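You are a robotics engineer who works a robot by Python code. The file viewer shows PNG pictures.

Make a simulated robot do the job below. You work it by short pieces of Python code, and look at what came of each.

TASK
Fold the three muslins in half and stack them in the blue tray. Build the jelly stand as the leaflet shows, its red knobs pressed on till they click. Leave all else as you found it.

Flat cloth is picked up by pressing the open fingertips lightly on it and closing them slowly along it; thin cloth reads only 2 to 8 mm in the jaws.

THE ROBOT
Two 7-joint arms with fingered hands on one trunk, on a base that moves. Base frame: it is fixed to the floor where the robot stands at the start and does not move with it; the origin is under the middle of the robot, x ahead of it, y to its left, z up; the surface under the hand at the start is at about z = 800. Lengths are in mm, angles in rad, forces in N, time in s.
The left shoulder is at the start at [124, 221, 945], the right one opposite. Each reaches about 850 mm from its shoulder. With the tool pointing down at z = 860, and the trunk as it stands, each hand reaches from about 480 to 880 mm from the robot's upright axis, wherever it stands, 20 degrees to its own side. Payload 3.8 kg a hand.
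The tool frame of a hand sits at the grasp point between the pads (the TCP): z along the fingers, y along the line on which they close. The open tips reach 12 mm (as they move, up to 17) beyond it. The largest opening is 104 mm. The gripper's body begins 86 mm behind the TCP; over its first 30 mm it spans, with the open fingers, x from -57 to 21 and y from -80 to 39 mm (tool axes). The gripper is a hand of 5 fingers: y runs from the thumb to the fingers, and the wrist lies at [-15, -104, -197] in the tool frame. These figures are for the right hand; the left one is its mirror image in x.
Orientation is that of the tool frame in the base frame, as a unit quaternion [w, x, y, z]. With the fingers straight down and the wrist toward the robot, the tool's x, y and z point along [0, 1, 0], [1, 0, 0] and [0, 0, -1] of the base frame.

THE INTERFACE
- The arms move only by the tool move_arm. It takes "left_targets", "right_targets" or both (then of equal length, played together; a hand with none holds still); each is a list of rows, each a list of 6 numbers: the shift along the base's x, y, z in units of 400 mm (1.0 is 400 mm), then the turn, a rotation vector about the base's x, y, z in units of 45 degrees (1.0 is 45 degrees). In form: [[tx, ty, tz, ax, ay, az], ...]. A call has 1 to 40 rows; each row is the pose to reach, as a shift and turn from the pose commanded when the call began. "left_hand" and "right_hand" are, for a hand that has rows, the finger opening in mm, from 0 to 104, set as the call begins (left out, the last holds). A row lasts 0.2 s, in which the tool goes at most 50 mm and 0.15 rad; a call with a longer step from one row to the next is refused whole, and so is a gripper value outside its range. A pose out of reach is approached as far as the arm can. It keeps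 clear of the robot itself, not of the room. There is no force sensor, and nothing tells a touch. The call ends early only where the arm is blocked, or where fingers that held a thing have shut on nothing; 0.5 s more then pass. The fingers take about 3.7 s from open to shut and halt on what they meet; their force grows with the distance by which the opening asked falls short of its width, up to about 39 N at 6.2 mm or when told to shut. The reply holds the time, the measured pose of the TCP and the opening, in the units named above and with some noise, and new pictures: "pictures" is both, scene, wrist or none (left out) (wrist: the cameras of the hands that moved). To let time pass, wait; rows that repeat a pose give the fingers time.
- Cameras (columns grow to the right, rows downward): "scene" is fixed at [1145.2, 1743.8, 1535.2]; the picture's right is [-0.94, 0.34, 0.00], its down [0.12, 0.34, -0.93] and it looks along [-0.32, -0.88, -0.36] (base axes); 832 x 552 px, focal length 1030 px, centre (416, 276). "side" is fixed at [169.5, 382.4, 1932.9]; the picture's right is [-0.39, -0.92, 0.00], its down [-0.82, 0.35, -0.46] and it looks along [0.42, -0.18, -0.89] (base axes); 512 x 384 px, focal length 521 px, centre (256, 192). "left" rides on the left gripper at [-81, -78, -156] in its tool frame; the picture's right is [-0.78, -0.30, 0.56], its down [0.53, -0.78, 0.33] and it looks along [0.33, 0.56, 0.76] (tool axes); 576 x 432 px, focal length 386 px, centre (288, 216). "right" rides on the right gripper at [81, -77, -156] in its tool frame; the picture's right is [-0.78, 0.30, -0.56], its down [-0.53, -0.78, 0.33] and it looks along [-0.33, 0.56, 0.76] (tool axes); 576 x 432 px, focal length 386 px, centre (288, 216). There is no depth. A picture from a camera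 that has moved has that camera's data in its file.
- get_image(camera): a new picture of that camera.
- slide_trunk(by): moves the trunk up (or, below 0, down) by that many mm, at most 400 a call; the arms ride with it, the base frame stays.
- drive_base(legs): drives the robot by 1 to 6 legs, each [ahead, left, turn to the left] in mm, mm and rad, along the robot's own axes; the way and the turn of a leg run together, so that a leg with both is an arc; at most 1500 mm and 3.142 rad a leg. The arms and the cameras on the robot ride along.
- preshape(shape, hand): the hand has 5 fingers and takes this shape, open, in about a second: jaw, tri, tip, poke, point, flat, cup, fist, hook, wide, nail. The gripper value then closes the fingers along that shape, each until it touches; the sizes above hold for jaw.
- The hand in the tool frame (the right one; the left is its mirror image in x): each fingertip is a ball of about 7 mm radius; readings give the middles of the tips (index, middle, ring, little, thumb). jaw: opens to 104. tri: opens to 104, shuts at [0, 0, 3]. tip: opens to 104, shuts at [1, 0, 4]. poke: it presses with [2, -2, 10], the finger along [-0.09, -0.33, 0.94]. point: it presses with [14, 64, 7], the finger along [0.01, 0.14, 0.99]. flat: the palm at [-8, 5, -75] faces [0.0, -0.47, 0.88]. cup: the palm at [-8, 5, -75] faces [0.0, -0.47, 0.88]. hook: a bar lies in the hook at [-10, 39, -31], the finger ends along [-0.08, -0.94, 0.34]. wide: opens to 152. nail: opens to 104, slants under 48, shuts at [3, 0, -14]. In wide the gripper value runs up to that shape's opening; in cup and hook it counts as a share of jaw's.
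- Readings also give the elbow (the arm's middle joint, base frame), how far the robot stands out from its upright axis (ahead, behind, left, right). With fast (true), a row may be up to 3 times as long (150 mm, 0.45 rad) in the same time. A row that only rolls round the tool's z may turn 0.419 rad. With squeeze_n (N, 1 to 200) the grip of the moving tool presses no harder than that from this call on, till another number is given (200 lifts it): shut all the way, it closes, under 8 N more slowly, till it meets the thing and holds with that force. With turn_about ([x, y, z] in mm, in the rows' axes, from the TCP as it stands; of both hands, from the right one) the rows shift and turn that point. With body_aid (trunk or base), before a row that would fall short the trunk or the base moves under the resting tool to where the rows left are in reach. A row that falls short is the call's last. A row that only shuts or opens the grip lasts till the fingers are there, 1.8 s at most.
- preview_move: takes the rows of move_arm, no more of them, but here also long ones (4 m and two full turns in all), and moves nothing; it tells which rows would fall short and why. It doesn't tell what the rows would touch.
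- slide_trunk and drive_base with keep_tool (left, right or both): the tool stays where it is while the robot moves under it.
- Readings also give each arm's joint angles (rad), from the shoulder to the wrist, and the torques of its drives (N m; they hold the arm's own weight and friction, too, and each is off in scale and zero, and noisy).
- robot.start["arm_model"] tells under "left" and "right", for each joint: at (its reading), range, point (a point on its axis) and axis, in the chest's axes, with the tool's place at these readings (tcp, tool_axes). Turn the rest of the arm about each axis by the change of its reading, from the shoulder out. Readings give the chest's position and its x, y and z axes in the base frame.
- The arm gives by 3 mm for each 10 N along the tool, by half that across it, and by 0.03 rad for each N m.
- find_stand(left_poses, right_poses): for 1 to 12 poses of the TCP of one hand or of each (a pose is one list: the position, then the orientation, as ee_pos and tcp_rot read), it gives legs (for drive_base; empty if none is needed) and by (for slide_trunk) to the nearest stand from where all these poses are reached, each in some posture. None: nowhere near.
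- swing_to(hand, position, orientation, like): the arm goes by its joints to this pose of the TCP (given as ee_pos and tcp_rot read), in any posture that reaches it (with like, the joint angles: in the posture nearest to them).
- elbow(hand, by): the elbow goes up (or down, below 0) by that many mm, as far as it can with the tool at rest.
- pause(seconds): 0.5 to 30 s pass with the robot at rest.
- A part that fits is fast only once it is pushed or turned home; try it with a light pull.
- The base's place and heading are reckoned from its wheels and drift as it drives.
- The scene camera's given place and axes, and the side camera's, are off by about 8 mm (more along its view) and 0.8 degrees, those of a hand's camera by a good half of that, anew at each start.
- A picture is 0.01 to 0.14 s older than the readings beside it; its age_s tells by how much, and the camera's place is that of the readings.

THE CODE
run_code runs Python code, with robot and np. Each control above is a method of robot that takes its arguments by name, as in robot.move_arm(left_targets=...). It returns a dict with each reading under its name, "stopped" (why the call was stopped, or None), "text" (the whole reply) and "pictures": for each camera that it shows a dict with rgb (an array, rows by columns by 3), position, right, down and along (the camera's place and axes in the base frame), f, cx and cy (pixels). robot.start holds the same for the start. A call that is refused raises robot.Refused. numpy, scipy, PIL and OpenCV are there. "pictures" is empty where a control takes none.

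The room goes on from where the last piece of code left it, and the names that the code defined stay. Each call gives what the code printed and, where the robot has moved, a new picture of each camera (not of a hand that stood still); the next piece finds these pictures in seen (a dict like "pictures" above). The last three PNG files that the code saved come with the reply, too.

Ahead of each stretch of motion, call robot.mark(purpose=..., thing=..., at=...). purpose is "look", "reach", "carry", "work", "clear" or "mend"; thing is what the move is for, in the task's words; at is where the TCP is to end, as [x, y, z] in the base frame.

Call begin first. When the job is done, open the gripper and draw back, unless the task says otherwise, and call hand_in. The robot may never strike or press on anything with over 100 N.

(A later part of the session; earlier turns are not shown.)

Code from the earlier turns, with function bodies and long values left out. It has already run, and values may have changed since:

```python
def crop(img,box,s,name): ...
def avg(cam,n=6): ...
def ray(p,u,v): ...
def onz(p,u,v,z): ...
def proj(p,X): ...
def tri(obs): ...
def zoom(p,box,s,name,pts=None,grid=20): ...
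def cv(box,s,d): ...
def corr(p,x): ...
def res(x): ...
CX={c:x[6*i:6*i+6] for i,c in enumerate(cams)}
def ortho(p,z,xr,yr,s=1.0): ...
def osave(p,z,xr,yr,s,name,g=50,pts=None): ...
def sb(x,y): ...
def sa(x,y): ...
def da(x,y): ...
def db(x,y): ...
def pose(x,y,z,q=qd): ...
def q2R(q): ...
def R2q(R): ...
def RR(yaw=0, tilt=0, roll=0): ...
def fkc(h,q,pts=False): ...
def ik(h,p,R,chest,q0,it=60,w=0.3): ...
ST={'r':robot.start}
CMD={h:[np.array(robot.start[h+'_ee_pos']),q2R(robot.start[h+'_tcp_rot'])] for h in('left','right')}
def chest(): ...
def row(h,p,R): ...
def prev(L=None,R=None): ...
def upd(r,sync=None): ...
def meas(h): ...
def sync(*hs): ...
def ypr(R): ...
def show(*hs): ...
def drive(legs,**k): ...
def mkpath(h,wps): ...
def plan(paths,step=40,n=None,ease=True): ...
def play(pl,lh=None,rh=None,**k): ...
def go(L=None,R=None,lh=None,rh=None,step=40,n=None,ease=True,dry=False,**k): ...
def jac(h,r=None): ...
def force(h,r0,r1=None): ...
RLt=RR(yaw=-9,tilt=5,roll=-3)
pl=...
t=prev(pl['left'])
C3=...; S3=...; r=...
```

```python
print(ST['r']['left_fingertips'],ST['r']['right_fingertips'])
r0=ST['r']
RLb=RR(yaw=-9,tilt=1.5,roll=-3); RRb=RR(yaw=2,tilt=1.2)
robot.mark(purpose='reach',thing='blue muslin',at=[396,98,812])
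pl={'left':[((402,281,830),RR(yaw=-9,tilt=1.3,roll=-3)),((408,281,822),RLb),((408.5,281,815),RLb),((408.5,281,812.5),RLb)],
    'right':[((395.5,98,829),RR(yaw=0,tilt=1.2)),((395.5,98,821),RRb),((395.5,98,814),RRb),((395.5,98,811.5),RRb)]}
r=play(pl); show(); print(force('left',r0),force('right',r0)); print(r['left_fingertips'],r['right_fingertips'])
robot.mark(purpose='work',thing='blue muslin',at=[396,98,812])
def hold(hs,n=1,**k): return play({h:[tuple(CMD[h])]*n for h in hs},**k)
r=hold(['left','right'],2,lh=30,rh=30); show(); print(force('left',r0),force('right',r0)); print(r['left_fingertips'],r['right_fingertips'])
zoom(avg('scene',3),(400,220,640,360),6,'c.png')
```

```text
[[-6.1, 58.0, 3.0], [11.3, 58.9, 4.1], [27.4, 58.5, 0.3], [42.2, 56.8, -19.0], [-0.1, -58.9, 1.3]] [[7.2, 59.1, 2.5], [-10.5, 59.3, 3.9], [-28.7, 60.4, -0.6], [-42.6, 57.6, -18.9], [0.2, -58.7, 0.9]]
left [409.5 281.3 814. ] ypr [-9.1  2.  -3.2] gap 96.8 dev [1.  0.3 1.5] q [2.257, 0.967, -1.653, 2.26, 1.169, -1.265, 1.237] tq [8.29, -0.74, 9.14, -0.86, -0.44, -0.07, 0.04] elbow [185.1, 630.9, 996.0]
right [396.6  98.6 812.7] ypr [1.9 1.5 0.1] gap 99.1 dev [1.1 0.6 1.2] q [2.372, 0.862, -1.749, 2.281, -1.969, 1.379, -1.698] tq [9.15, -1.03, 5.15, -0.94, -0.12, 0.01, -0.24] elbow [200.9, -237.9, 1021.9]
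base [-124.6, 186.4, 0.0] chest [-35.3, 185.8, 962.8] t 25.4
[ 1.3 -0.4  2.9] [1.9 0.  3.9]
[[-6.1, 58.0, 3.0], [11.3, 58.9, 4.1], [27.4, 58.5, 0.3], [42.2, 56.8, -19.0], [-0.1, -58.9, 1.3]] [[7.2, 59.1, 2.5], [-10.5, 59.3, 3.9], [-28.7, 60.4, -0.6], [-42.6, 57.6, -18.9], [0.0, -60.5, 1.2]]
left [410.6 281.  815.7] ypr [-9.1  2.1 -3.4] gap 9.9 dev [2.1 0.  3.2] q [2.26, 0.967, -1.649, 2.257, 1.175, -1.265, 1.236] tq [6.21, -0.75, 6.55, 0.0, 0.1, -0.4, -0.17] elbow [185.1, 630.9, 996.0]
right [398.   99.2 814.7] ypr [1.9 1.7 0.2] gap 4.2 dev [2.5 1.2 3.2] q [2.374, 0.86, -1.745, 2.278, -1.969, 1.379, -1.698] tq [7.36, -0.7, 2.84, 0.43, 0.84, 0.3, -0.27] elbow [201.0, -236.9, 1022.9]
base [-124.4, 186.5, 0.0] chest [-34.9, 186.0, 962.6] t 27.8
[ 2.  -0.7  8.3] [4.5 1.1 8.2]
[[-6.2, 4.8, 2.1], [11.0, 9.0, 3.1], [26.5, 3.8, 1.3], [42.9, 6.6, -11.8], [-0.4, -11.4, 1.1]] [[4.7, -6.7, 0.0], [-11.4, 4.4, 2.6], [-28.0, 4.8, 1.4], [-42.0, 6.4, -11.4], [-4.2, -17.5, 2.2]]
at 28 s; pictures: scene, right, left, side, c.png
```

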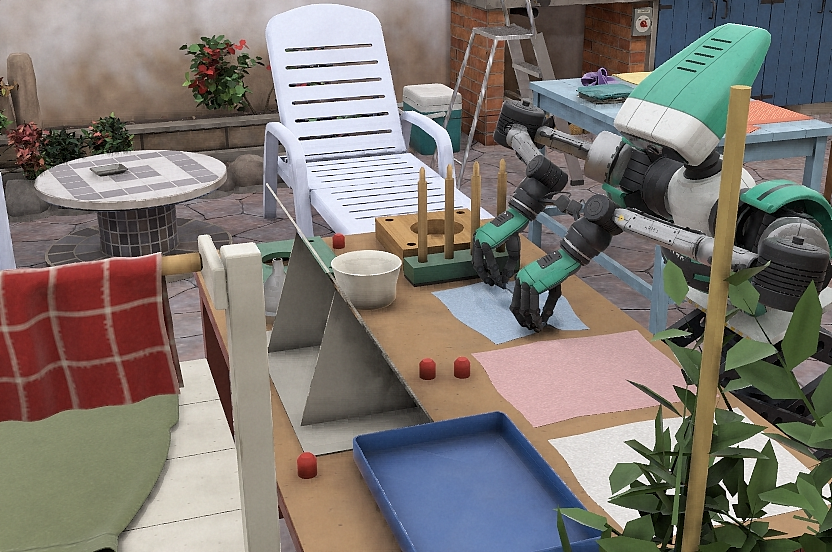

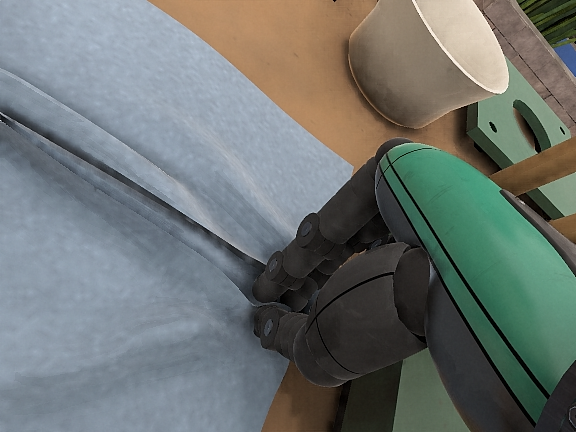

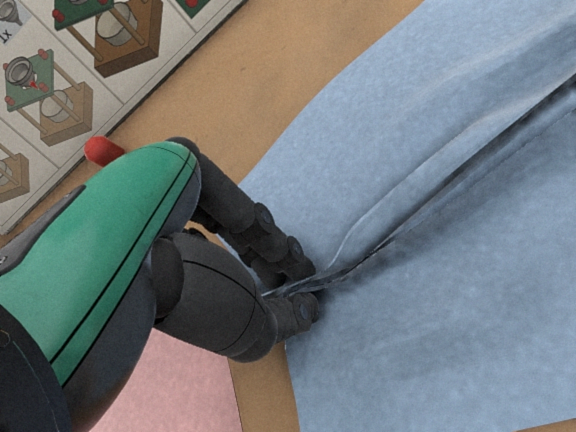

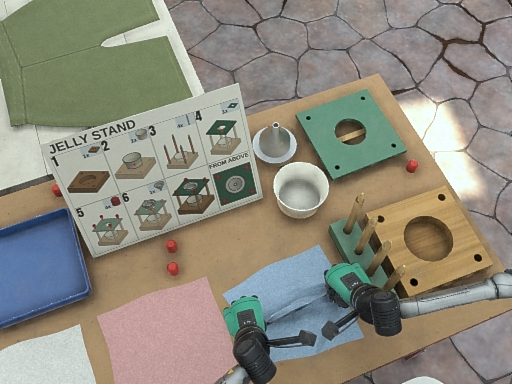

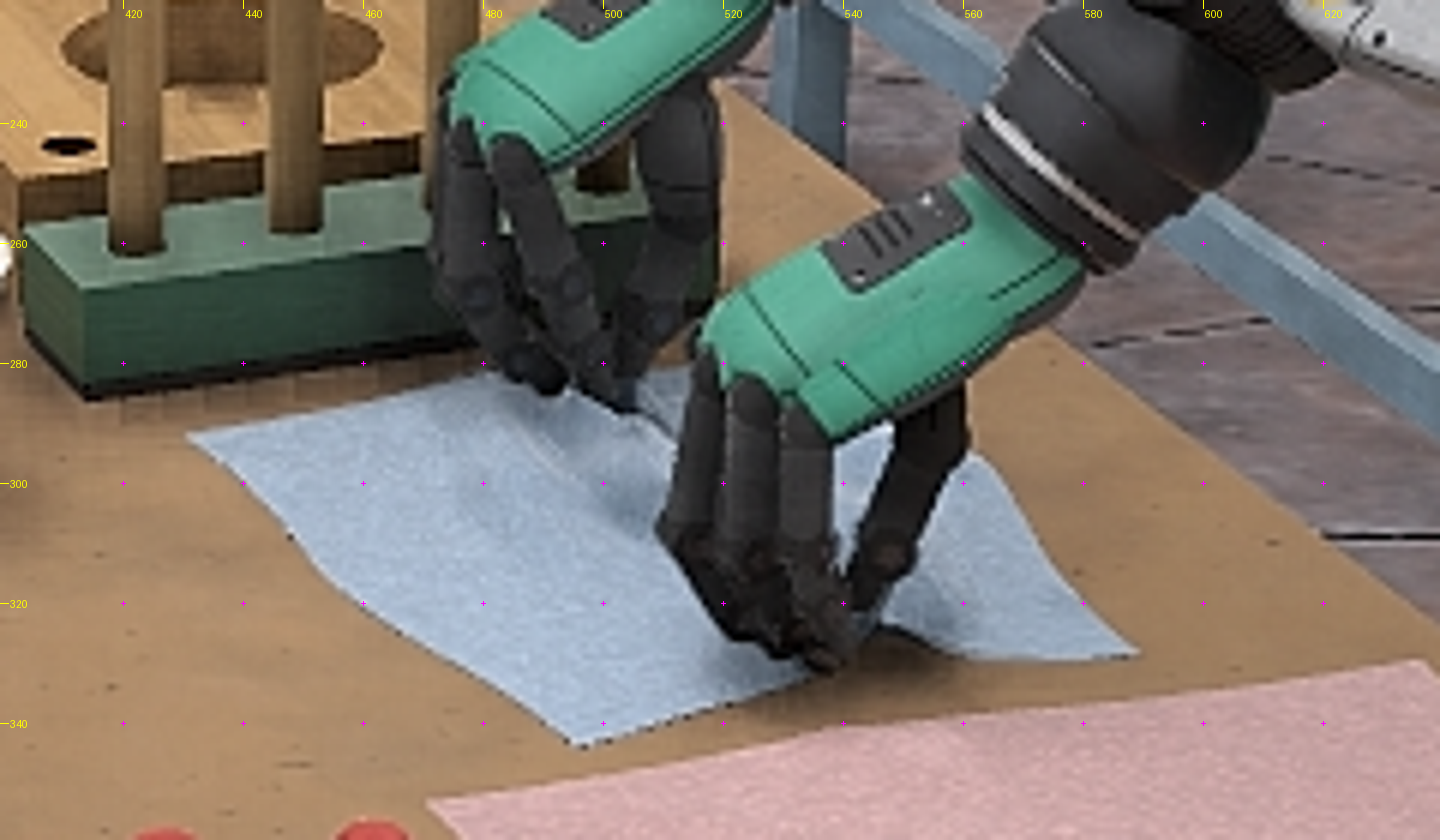

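```python
S3={c:avg(c,3) for c in ['left','right','side','scene']}
C3={c:corr(S3[c],CX[c]) for c in S3}
osave(C3['side'],798,(200,600),(0,400),2.2,'a.png',g=20)
zoom(S3['left'],(180,150,460,400),4,'b.png')
zoom(S3['right'],(120,150,400,400),4,'c.png')
for u,v in [(188,437),(583,746),(1139,654)]: print(onz(C3['scene'],400+u/6,220+v/6,798))
```

```text
[519.16444892  75.22067216 798.        ]
[496.52083374 324.33934802 798.        ]
[323.29744177 325.60223523 798.        ]
at 28 s; pictures: a.png, b.png, c.png
```

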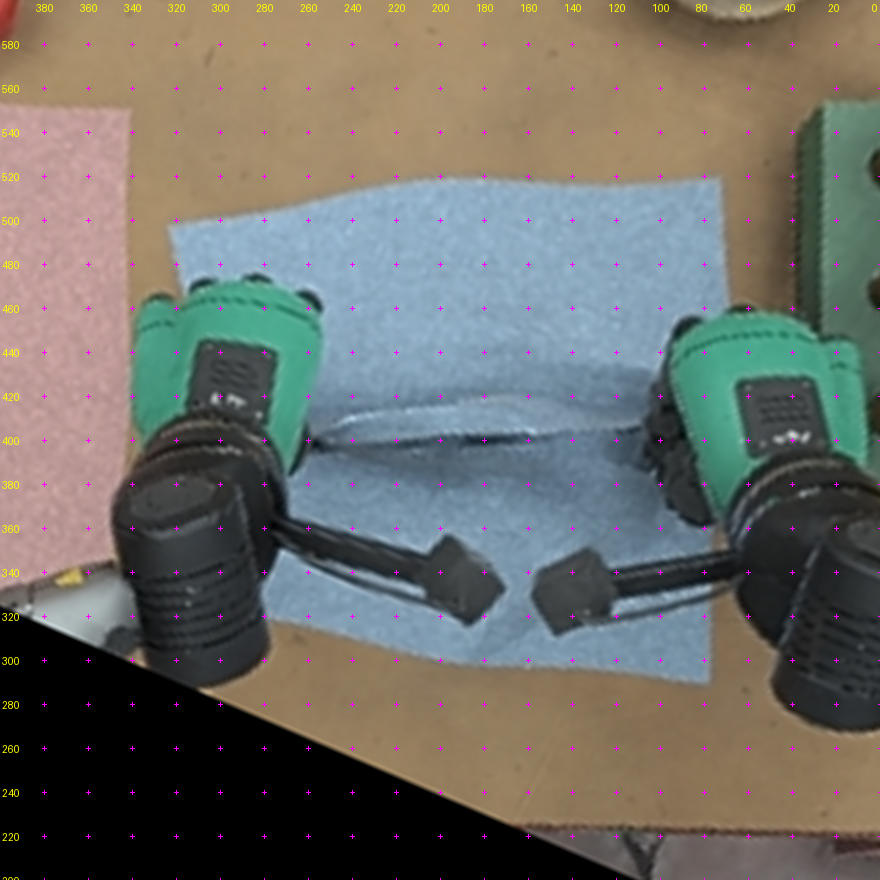

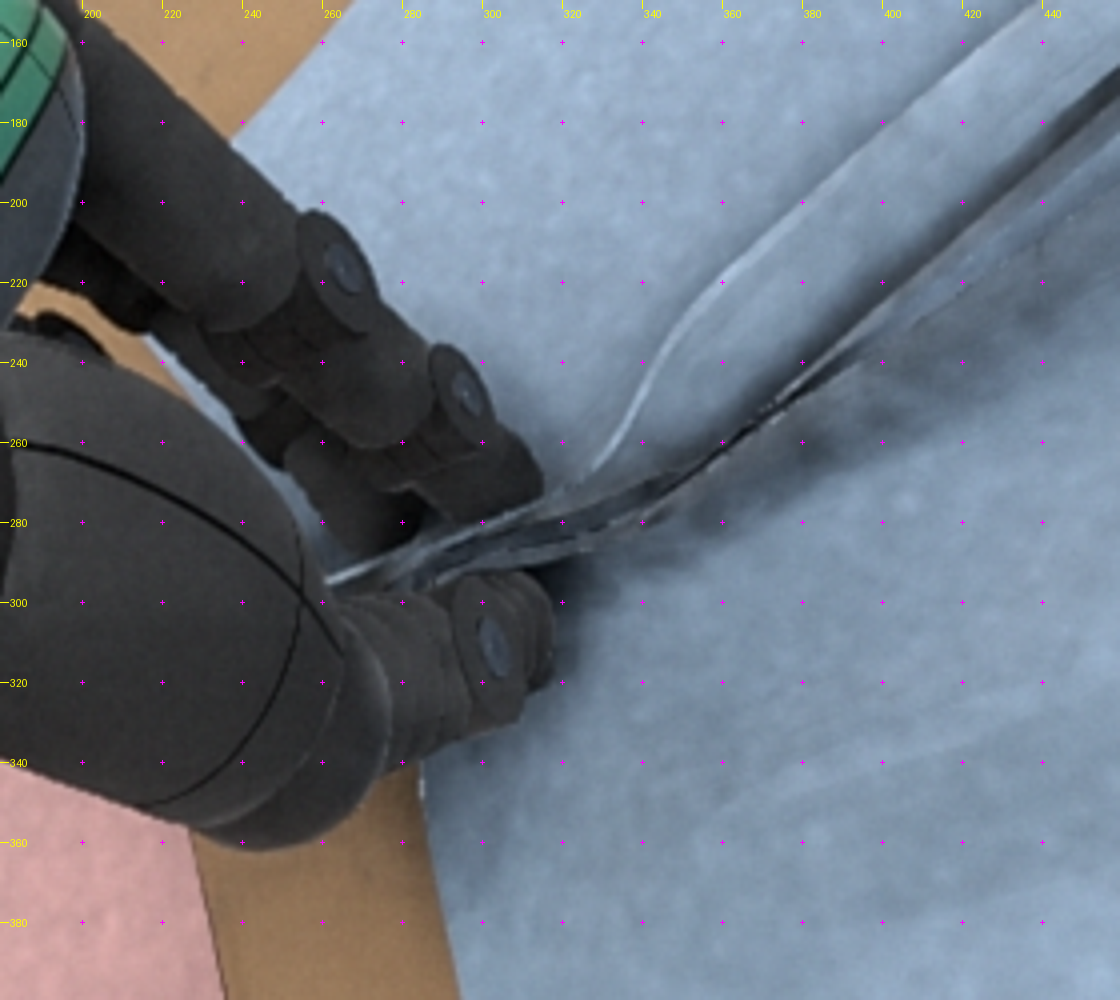

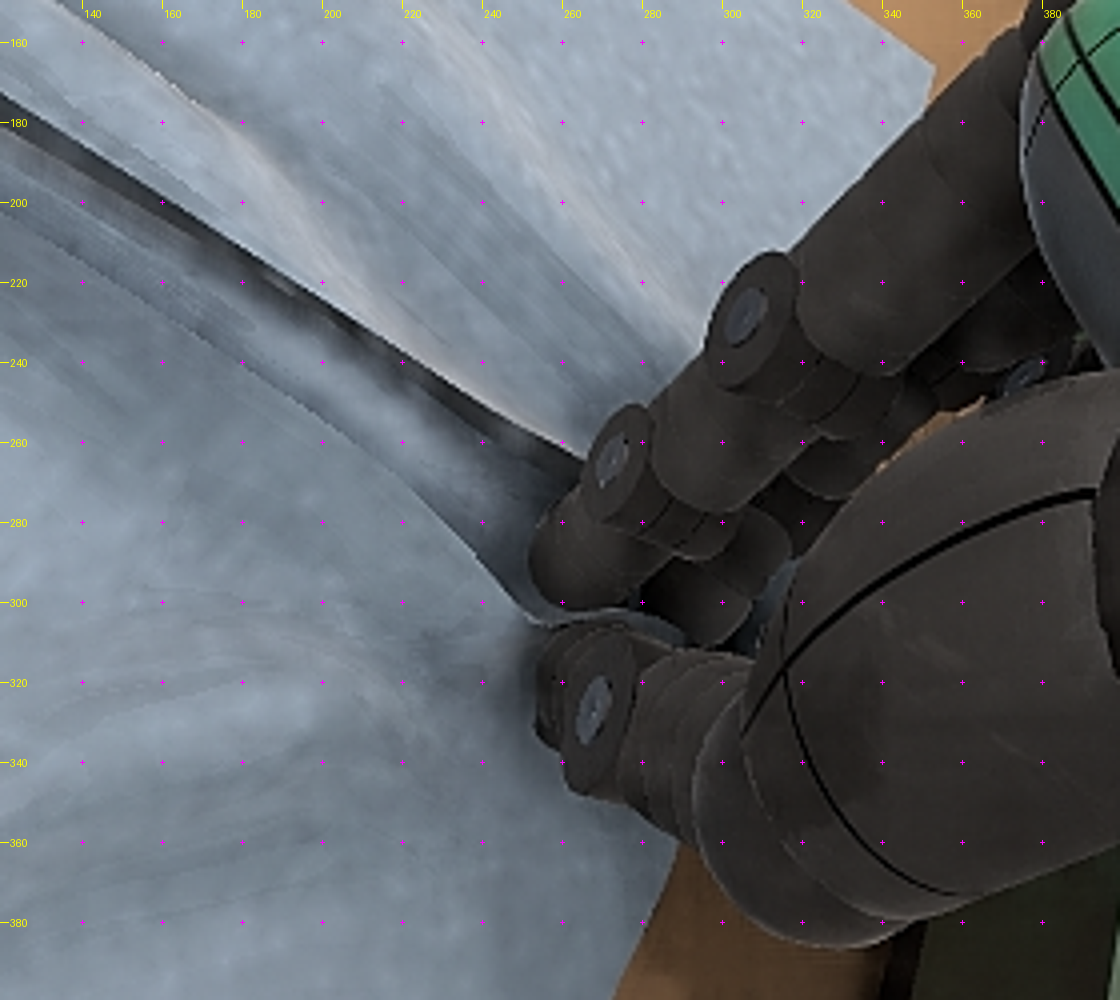

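```python
robot.mark(purpose='mend',thing='blue muslin',at=[436,278,812])
u=np.array([np.cos(np.radians(4)),-np.sin(np.radians(4)),0])
p0=np.array([408.5,281,812.8])
pl={'left':[(p0+u*d,RR(yaw=-9,tilt=0.5,roll=-3)) for d in (3,6,9,12,15,18,21,24,27,28)]}
r=play(pl,lh=64); show('left'); print(force('left',r0)); print(r['left_fingertips'],r['right_fingertips'],r['right_finger_gap'])
S3={c:avg(c,3) for c in ['left','side','scene']}
C3={c:corr(S3[c],CX[c]) for c in S3}
osave(C3['side'],798,(200,600),(0,400),2.2,'a.png',g=20)
zoom(S3['left'],(180,150,460,400),4,'b.png')
zoom(S3['scene'],(400,220,640,360),6,'c.png')
```

```text
left [437.6 279.3 815. ] ypr [-9.1  0.9 -3. ] gap 29.0 dev [1.2 0.3 2.2] q [2.264, 0.909, -1.674, 2.14, 1.203, -1.236, 1.178] tq [8.01, -1.13, 9.11, -1.06, -0.06, -0.27, -0.12] elbow [196.9, 619.0, 1000.0]
base [-124.7, 186.4, 0.0] chest [-35.4, 185.8, 962.9] t 30.8
[ 2.6 -0.9  2.8]
[[-6.2, 19.3, 3.6], [10.0, 25.1, 2.8], [26.4, 18.2, 0.1], [43.6, 19.5, -11.9], [-1.4, -18.2, 1.7]] [[4.9, -3.9, 2.8], [-11.0, 0.4, 3.7], [-28.1, -0.1, 0.1], [-42.1, 0.5, -12.2], [-0.1, -18.9, 3.3]] 1.1
at 31 s; pictures: scene, left, side, a.png, b.png, c.png
```

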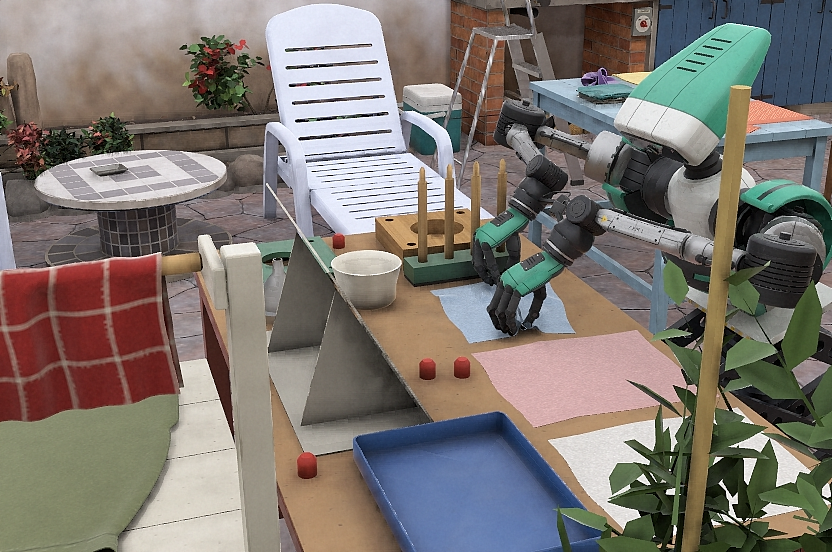

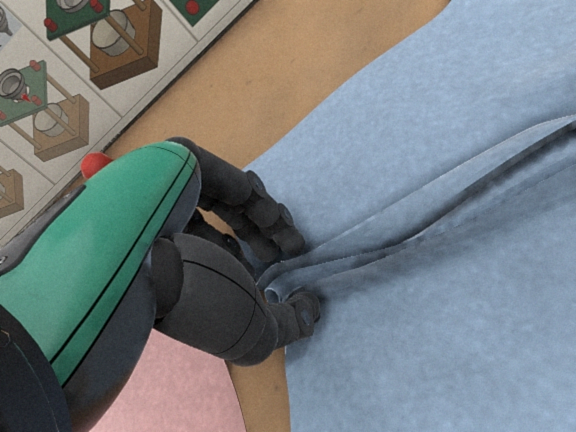

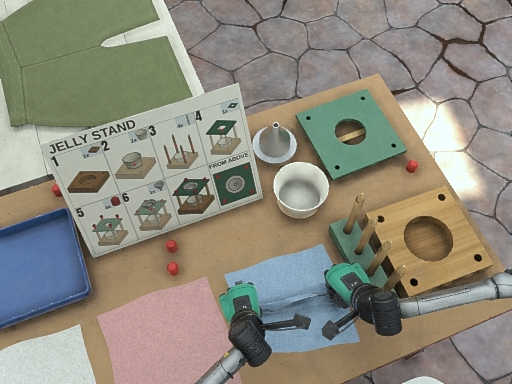

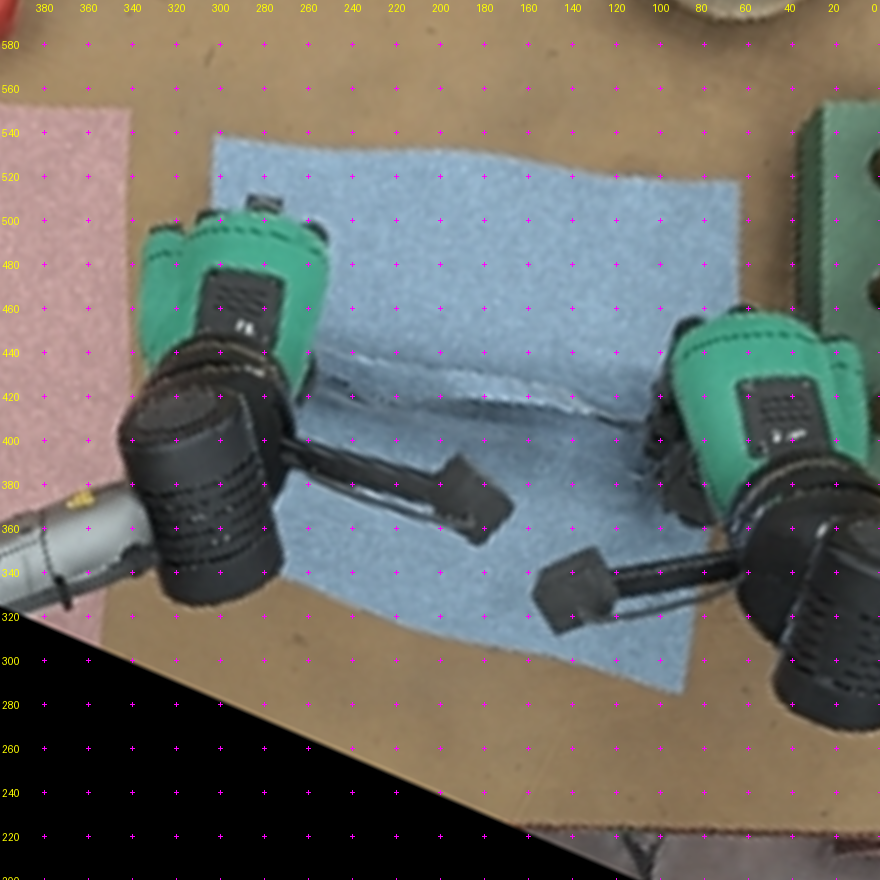

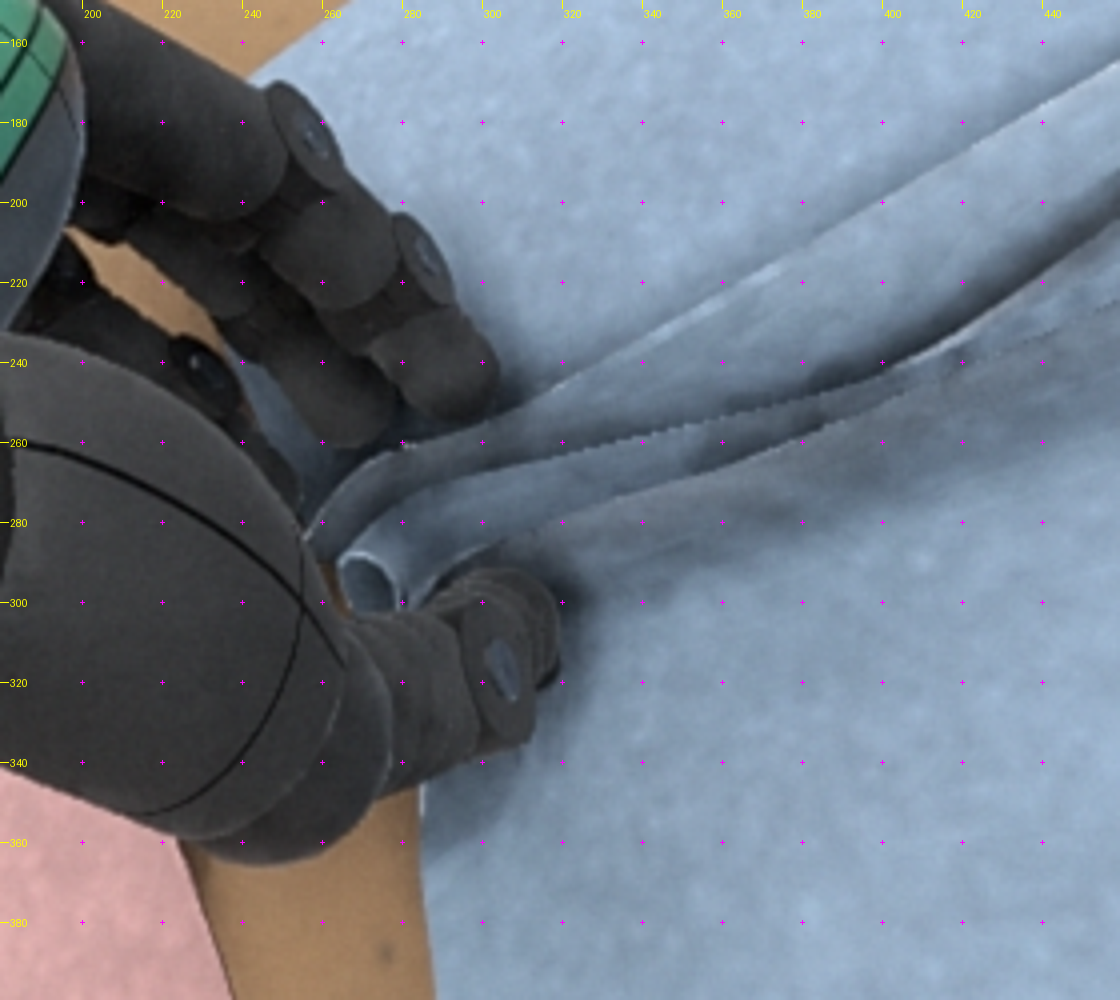

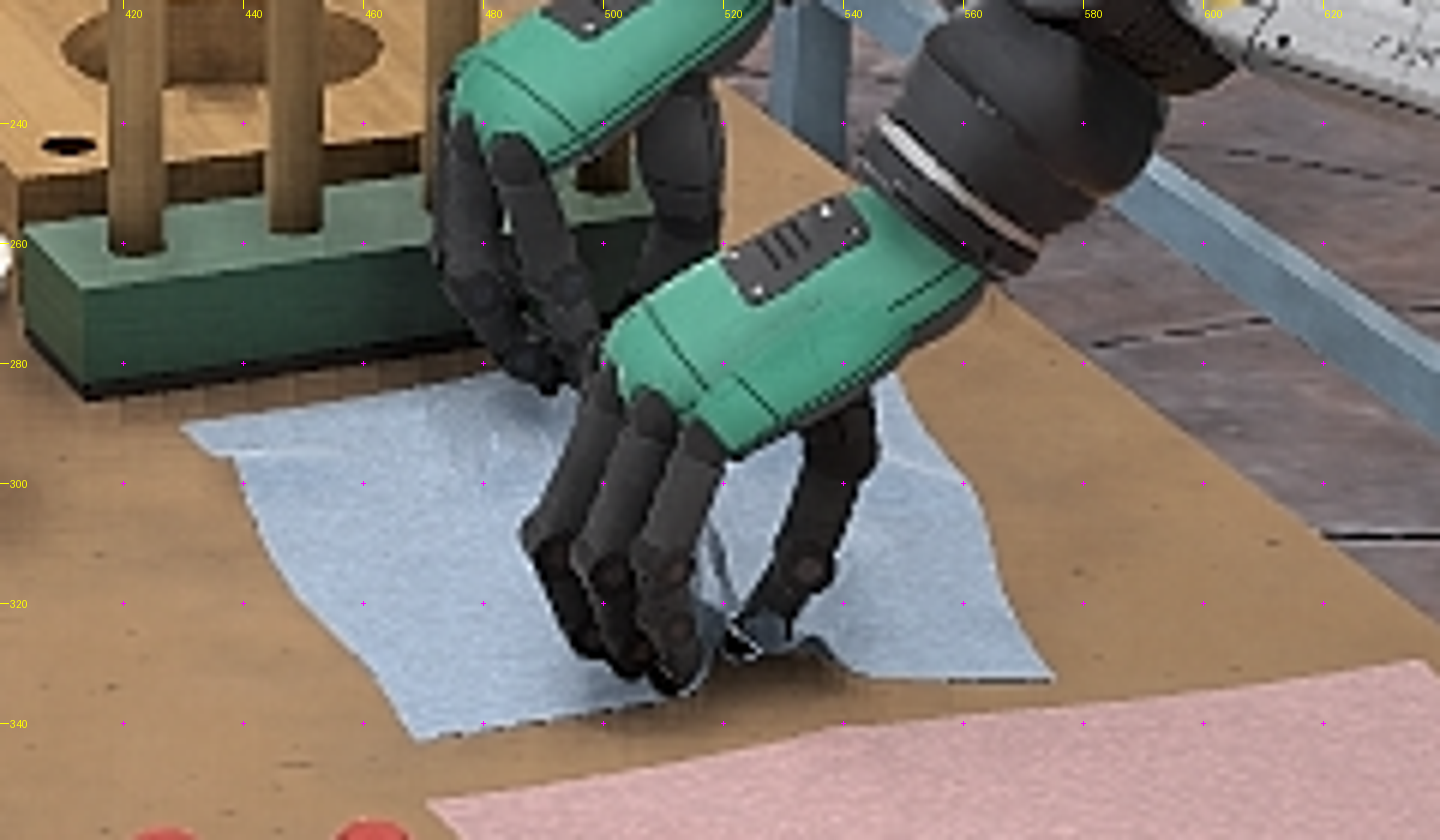

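```python
robot.mark(purpose='mend',thing='blue muslin',at=[396,98,840])
pl_,pr_=CMD['left'][0].copy(),CMD['right'][0].copy()
zs=[816,817,817,817,817,819,826,840]
pl={'left':[(np.r_[pl_[:2],z],CMD['left'][1]) for z in zs],'right':[(np.r_[pr_[:2],z],CMD['right'][1]) for z in zs]}
r=play(pl,lh=44,rh=44); print(r['left_fingertips'],r['right_fingertips'])
r=upd(robot.slide_trunk(by=100)); sync(); show(); print(r['chest axes'],r['stands out'])
S3={c:avg(c,3) for c in ['left','right','side','scene']}
C3={c:corr(S3[c],CX[c]) for c in S3}
osave(C3['side'],798,(200,600),(0,400),2.2,'a.png',g=20)
osave(C3['scene'],798,(200,600),(0,400),2.2,'b.png',g=20)
```

```text
[[-5.6, 29.3, 4.3], [11.2, 29.5, 4.2], [28.0, 30.1, -0.4], [42.4, 31.5, -11.8], [0.0, -30.2, 3.0]] [[6.3, 29.5, 4.2], [-10.5, 28.5, 4.3], [-28.2, 29.4, 0.1], [-43.0, 30.8, -12.5], [-0.3, -29.5, 2.6]]
left [439.  279.6 937.8] ypr [-9.   0.6 -3. ] gap 44.1 dev [0. 0. 0.] q [1.503, 0.742, -1.038, 1.958, 0.97, -1.517, 0.909] tq [12.05, -0.02, 12.21, 1.75, -0.56, 0.24, 0.08] elbow [180.9, 586.0, 1014.9]
right [398.   98.2 936.9] ypr [2.1 1.2 0.2] gap 43.9 dev [0. 0. 0.] q [1.843, 0.815, -1.417, 2.115, -2.089, 1.501, -1.888] tq [12.37, -0.07, 7.5, -0.3, -0.74, -0.44, -0.17] elbow [176.9, -227.0, 1083.3]
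base [-124.6, 186.4, 0.0] chest [-82.1, 185.6, 1079.1] t 34.8
[[0.9722, 0.0014, -0.2341], [-0.0014, 1.0, 0.0], [0.2341, 0.0004, 0.9722]] [630.0, 390.0, 480.0, 480.0]
at 35 s; pictures: scene, right, left, side, a.png, b.png
```

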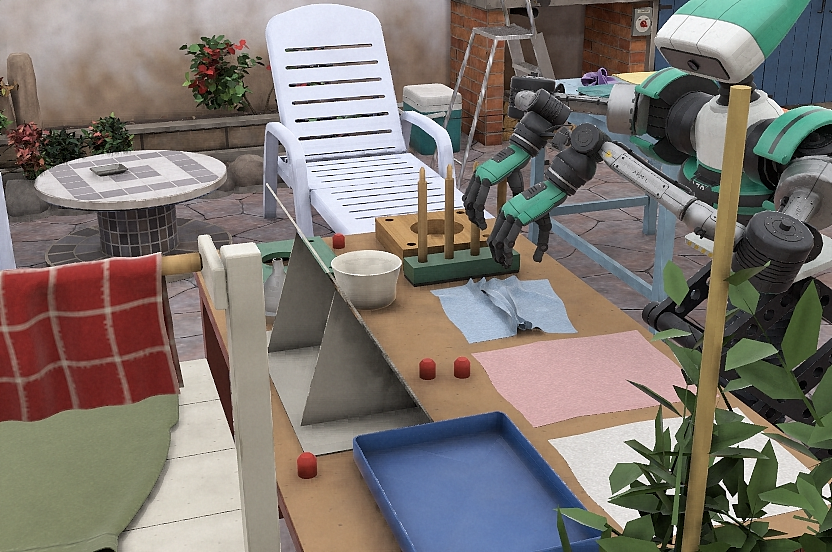

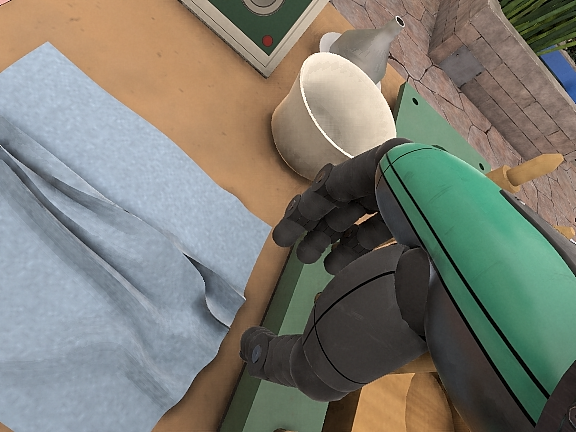

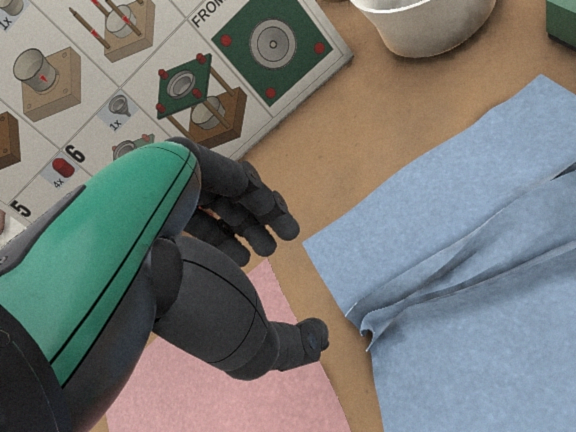

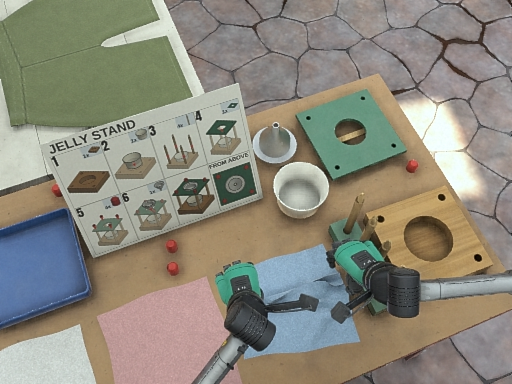

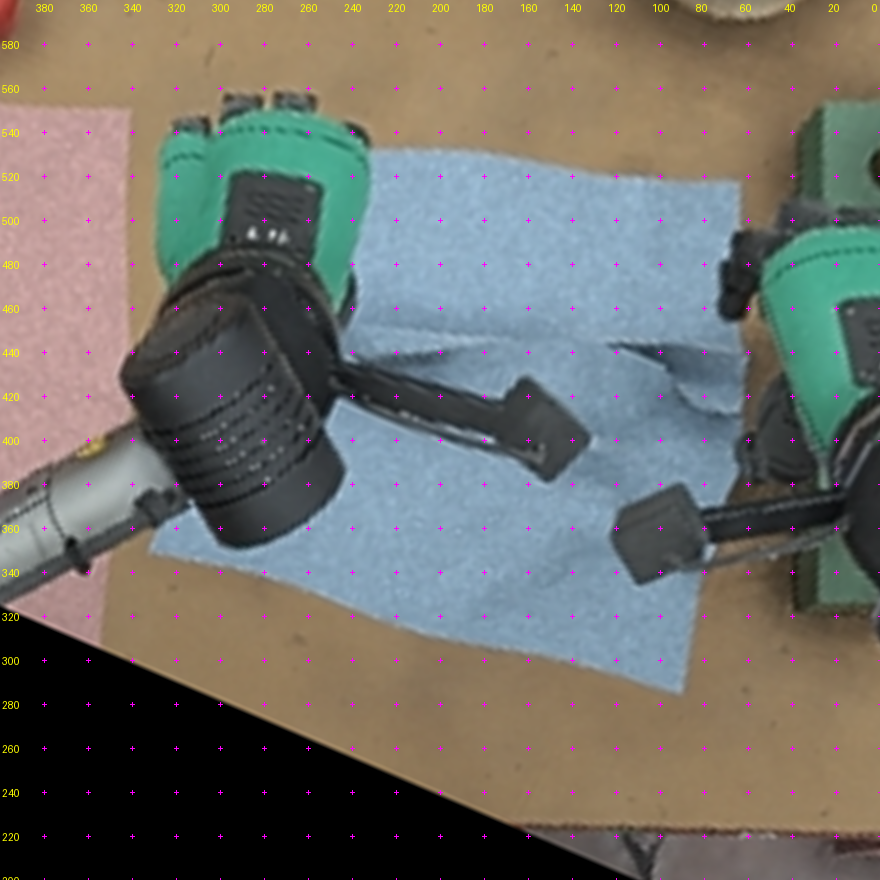

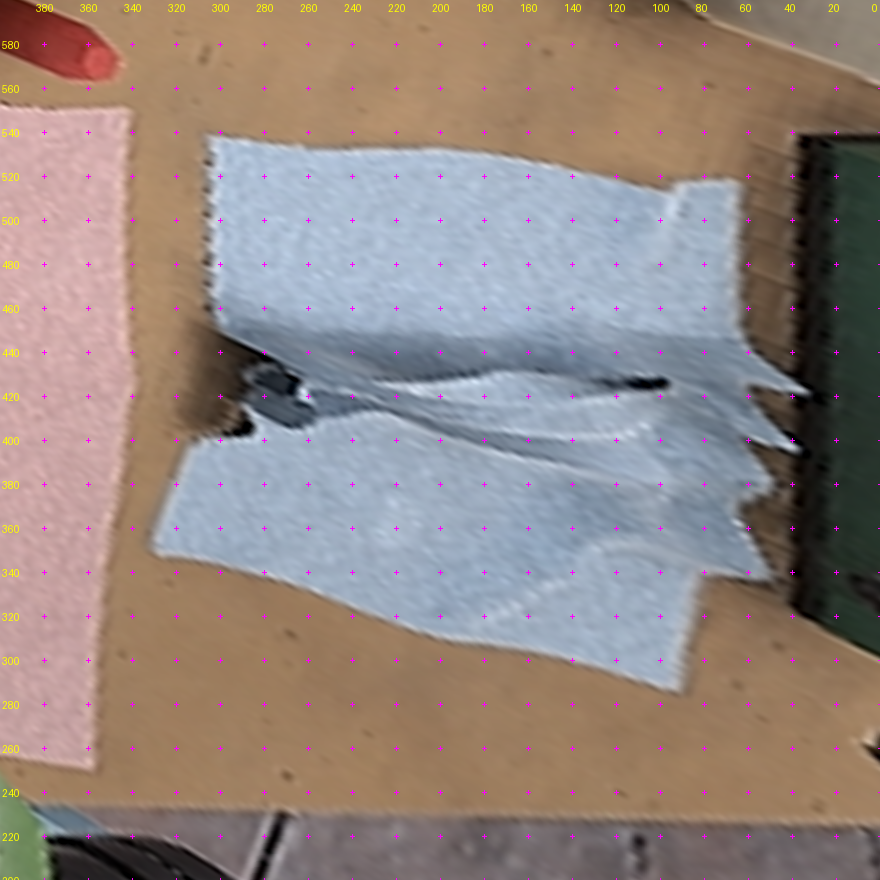

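```python
RLb=RR(yaw=-20,tilt=1.2,roll=-2); RRb=RR(yaw=-9,tilt=1.2,roll=0)
pL=np.array([375.5,301.5]);pR=np.array([324,104])
Lw=[((385,298,880),RLb),((*pL,832),RLb)]; Rw=[((340,106,880),RRb),((*pR,832),RRb)]
t=go(Lw+[((*pL,812),RLb)],Rw+[((*pR,812),RRb)],dry=True)
if 'every row' in t:
    robot.mark(purpose='reach',thing='blue muslin',at=[*pR,813])
    r0=go(Lw,Rw)
    pl={'left':[((*pL,z),RLb) for z in (821,815,812.5)],'right':[((*pR,z),RRb) for z in (821,815,812.5)]}
    r=play(pl); show(); print(force('left',r0),force('right',r0)); print(r['left_fingertips'],r['right_fingertips'])
```

```text
5 rows: every row is in reach
left fingertips at the last pose, as now bent (base frame): [[399.0, 285.0, 811.0], [405.0, 301.0, 810.0], [412.0, 317.0, 814.0], [417.0, 330.0, 825.0], [346.0, 311.0, 811.0]]
right fingertips at the last pose, as now bent (base frame): [[352.0, 105.0, 811.0], [349.0, 88.0, 811.0], [348.0, 72.0, 815.0], [346.0, 57.0, 827.0], [294.0, 109.0, 810.0]]
left [374.1 300.9 815.6] ypr [-19.9   1.1  -2.2] gap 44.3 dev [-1.4 -0.6  3.1] q [1.182, 0.997, -1.1, 2.206, 0.82, -1.203, 0.827] tq [8.01, 1.9, 10.19, 2.2, -0.59, 0.34, 0.03] elbow [109.1, 638.1, 976.0]
right [322.6 104.1 816.9] ypr [-9.   1.4  0. ] gap 44.1 dev [-1.4  0.1  4.4] q [1.655, 0.785, -1.639, 2.335, -2.431, 1.621, -1.424] tq [9.24, 0.78, 5.1, 1.03, -0.43, -0.12, -0.17] elbow [180.0, -220.9, 1033.9]
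base [-124.6, 186.4, 0.0] chest [-83.6, 185.7, 1079.5] t 38.5
[-1.2  0.8  3.7] [-0.3 -0.8  5.3]
[[-5.6, 29.3, 4.3], [11.2, 29.5, 4.2], [28.0, 30.1, -0.4], [42.4, 31.5, -11.8], [0.0, -30.2, 3.0]] [[6.3, 29.5, 4.2], [-10.5, 28.5, 4.3], [-28.2, 29.4, 0.1], [-43.0, 30.8, -12.5], [0.0, -30.7, 3.2]]
at 39 s; pictures: scene, right, left, side
```

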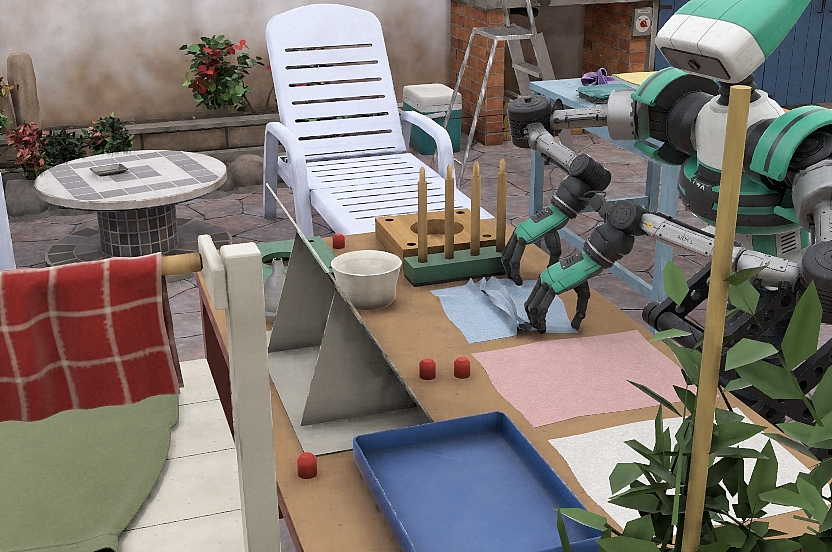

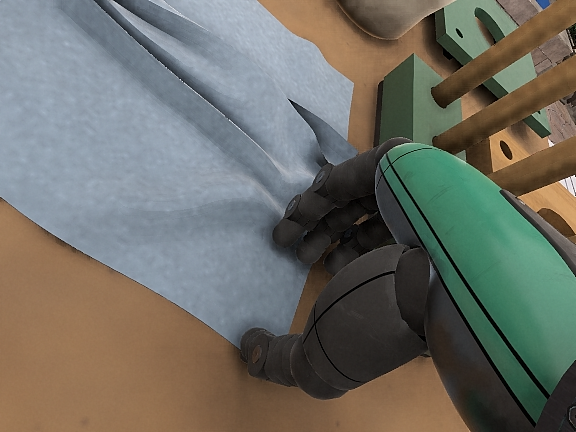

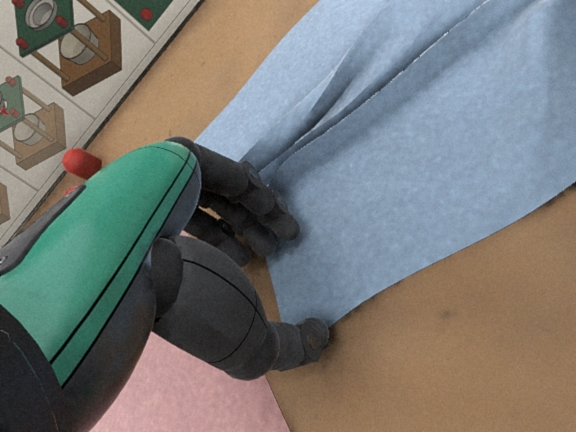

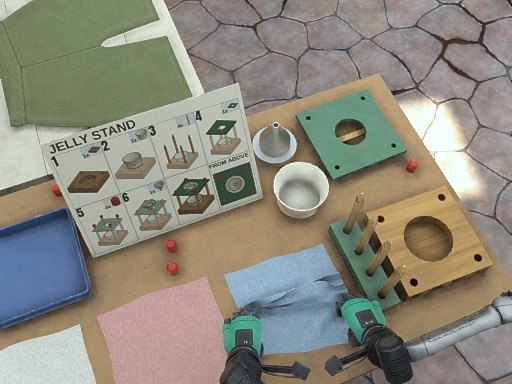

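```python
robot.mark(purpose='work',thing='blue muslin',at=[*pR,813])
r=hold(['left','right'],2,lh=0,rh=0); show(); print(force('left',r0),force('right',r0)); print(r['left_fingertips'],r['right_fingertips'])
zoom(avg('left',2),(180,180,420,400),4,'a.png');zoom(avg('right',2),(160,180,400,400),4,'b.png')
```

```text
STOPPED stopped in row 1 (right hand): the held thing left the tool; the commanded pose is now the measured one
left short by [-2.2 -0.5  3.8]
right short by [-2.4  0.3  5.2]
left [373.3 301.  816.3] ypr [-19.9   1.1  -2.2] gap 0.0 dev [0. 0. 0.] q [1.182, 0.998, -1.098, 2.208, 0.822, -1.206, 0.829] tq [8.72, 2.05, 10.77, 2.56, -0.61, 0.22, -0.03] elbow [109.1, 638.1, 976.0]
right [321.6 104.3 817.7] ypr [-8.9  1.5  0. ] gap 0.0 dev [0. 0. 0.] q [1.656, 0.785, -1.639, 2.34, -2.431, 1.625, -1.422] tq [10.15, 0.64, 6.01, 0.05, -0.82, -0.01, -0.2] elbow [180.0, -220.9, 1033.9]
base [-124.6, 186.4, 0.0] chest [-83.7, 185.8, 1079.4] t 41.6
[ 0.2 -0.3  1.4] [-2.2 -0.6  4.2]
[[-6.8, 4.4, 5.1], [10.3, 2.3, 4.8], [28.3, -0.9, -0.2], [41.8, 2.1, -12.0], [0.4, -5.0, 2.9]] [[7.6, 2.9, 4.0], [-11.0, 1.1, 5.4], [-28.5, -1.1, 0.3], [-42.3, 2.1, -12.3], [-0.9, -5.6, 4.3]]
at 42 s; pictures: scene, right, left, side, a.png, b.png
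```

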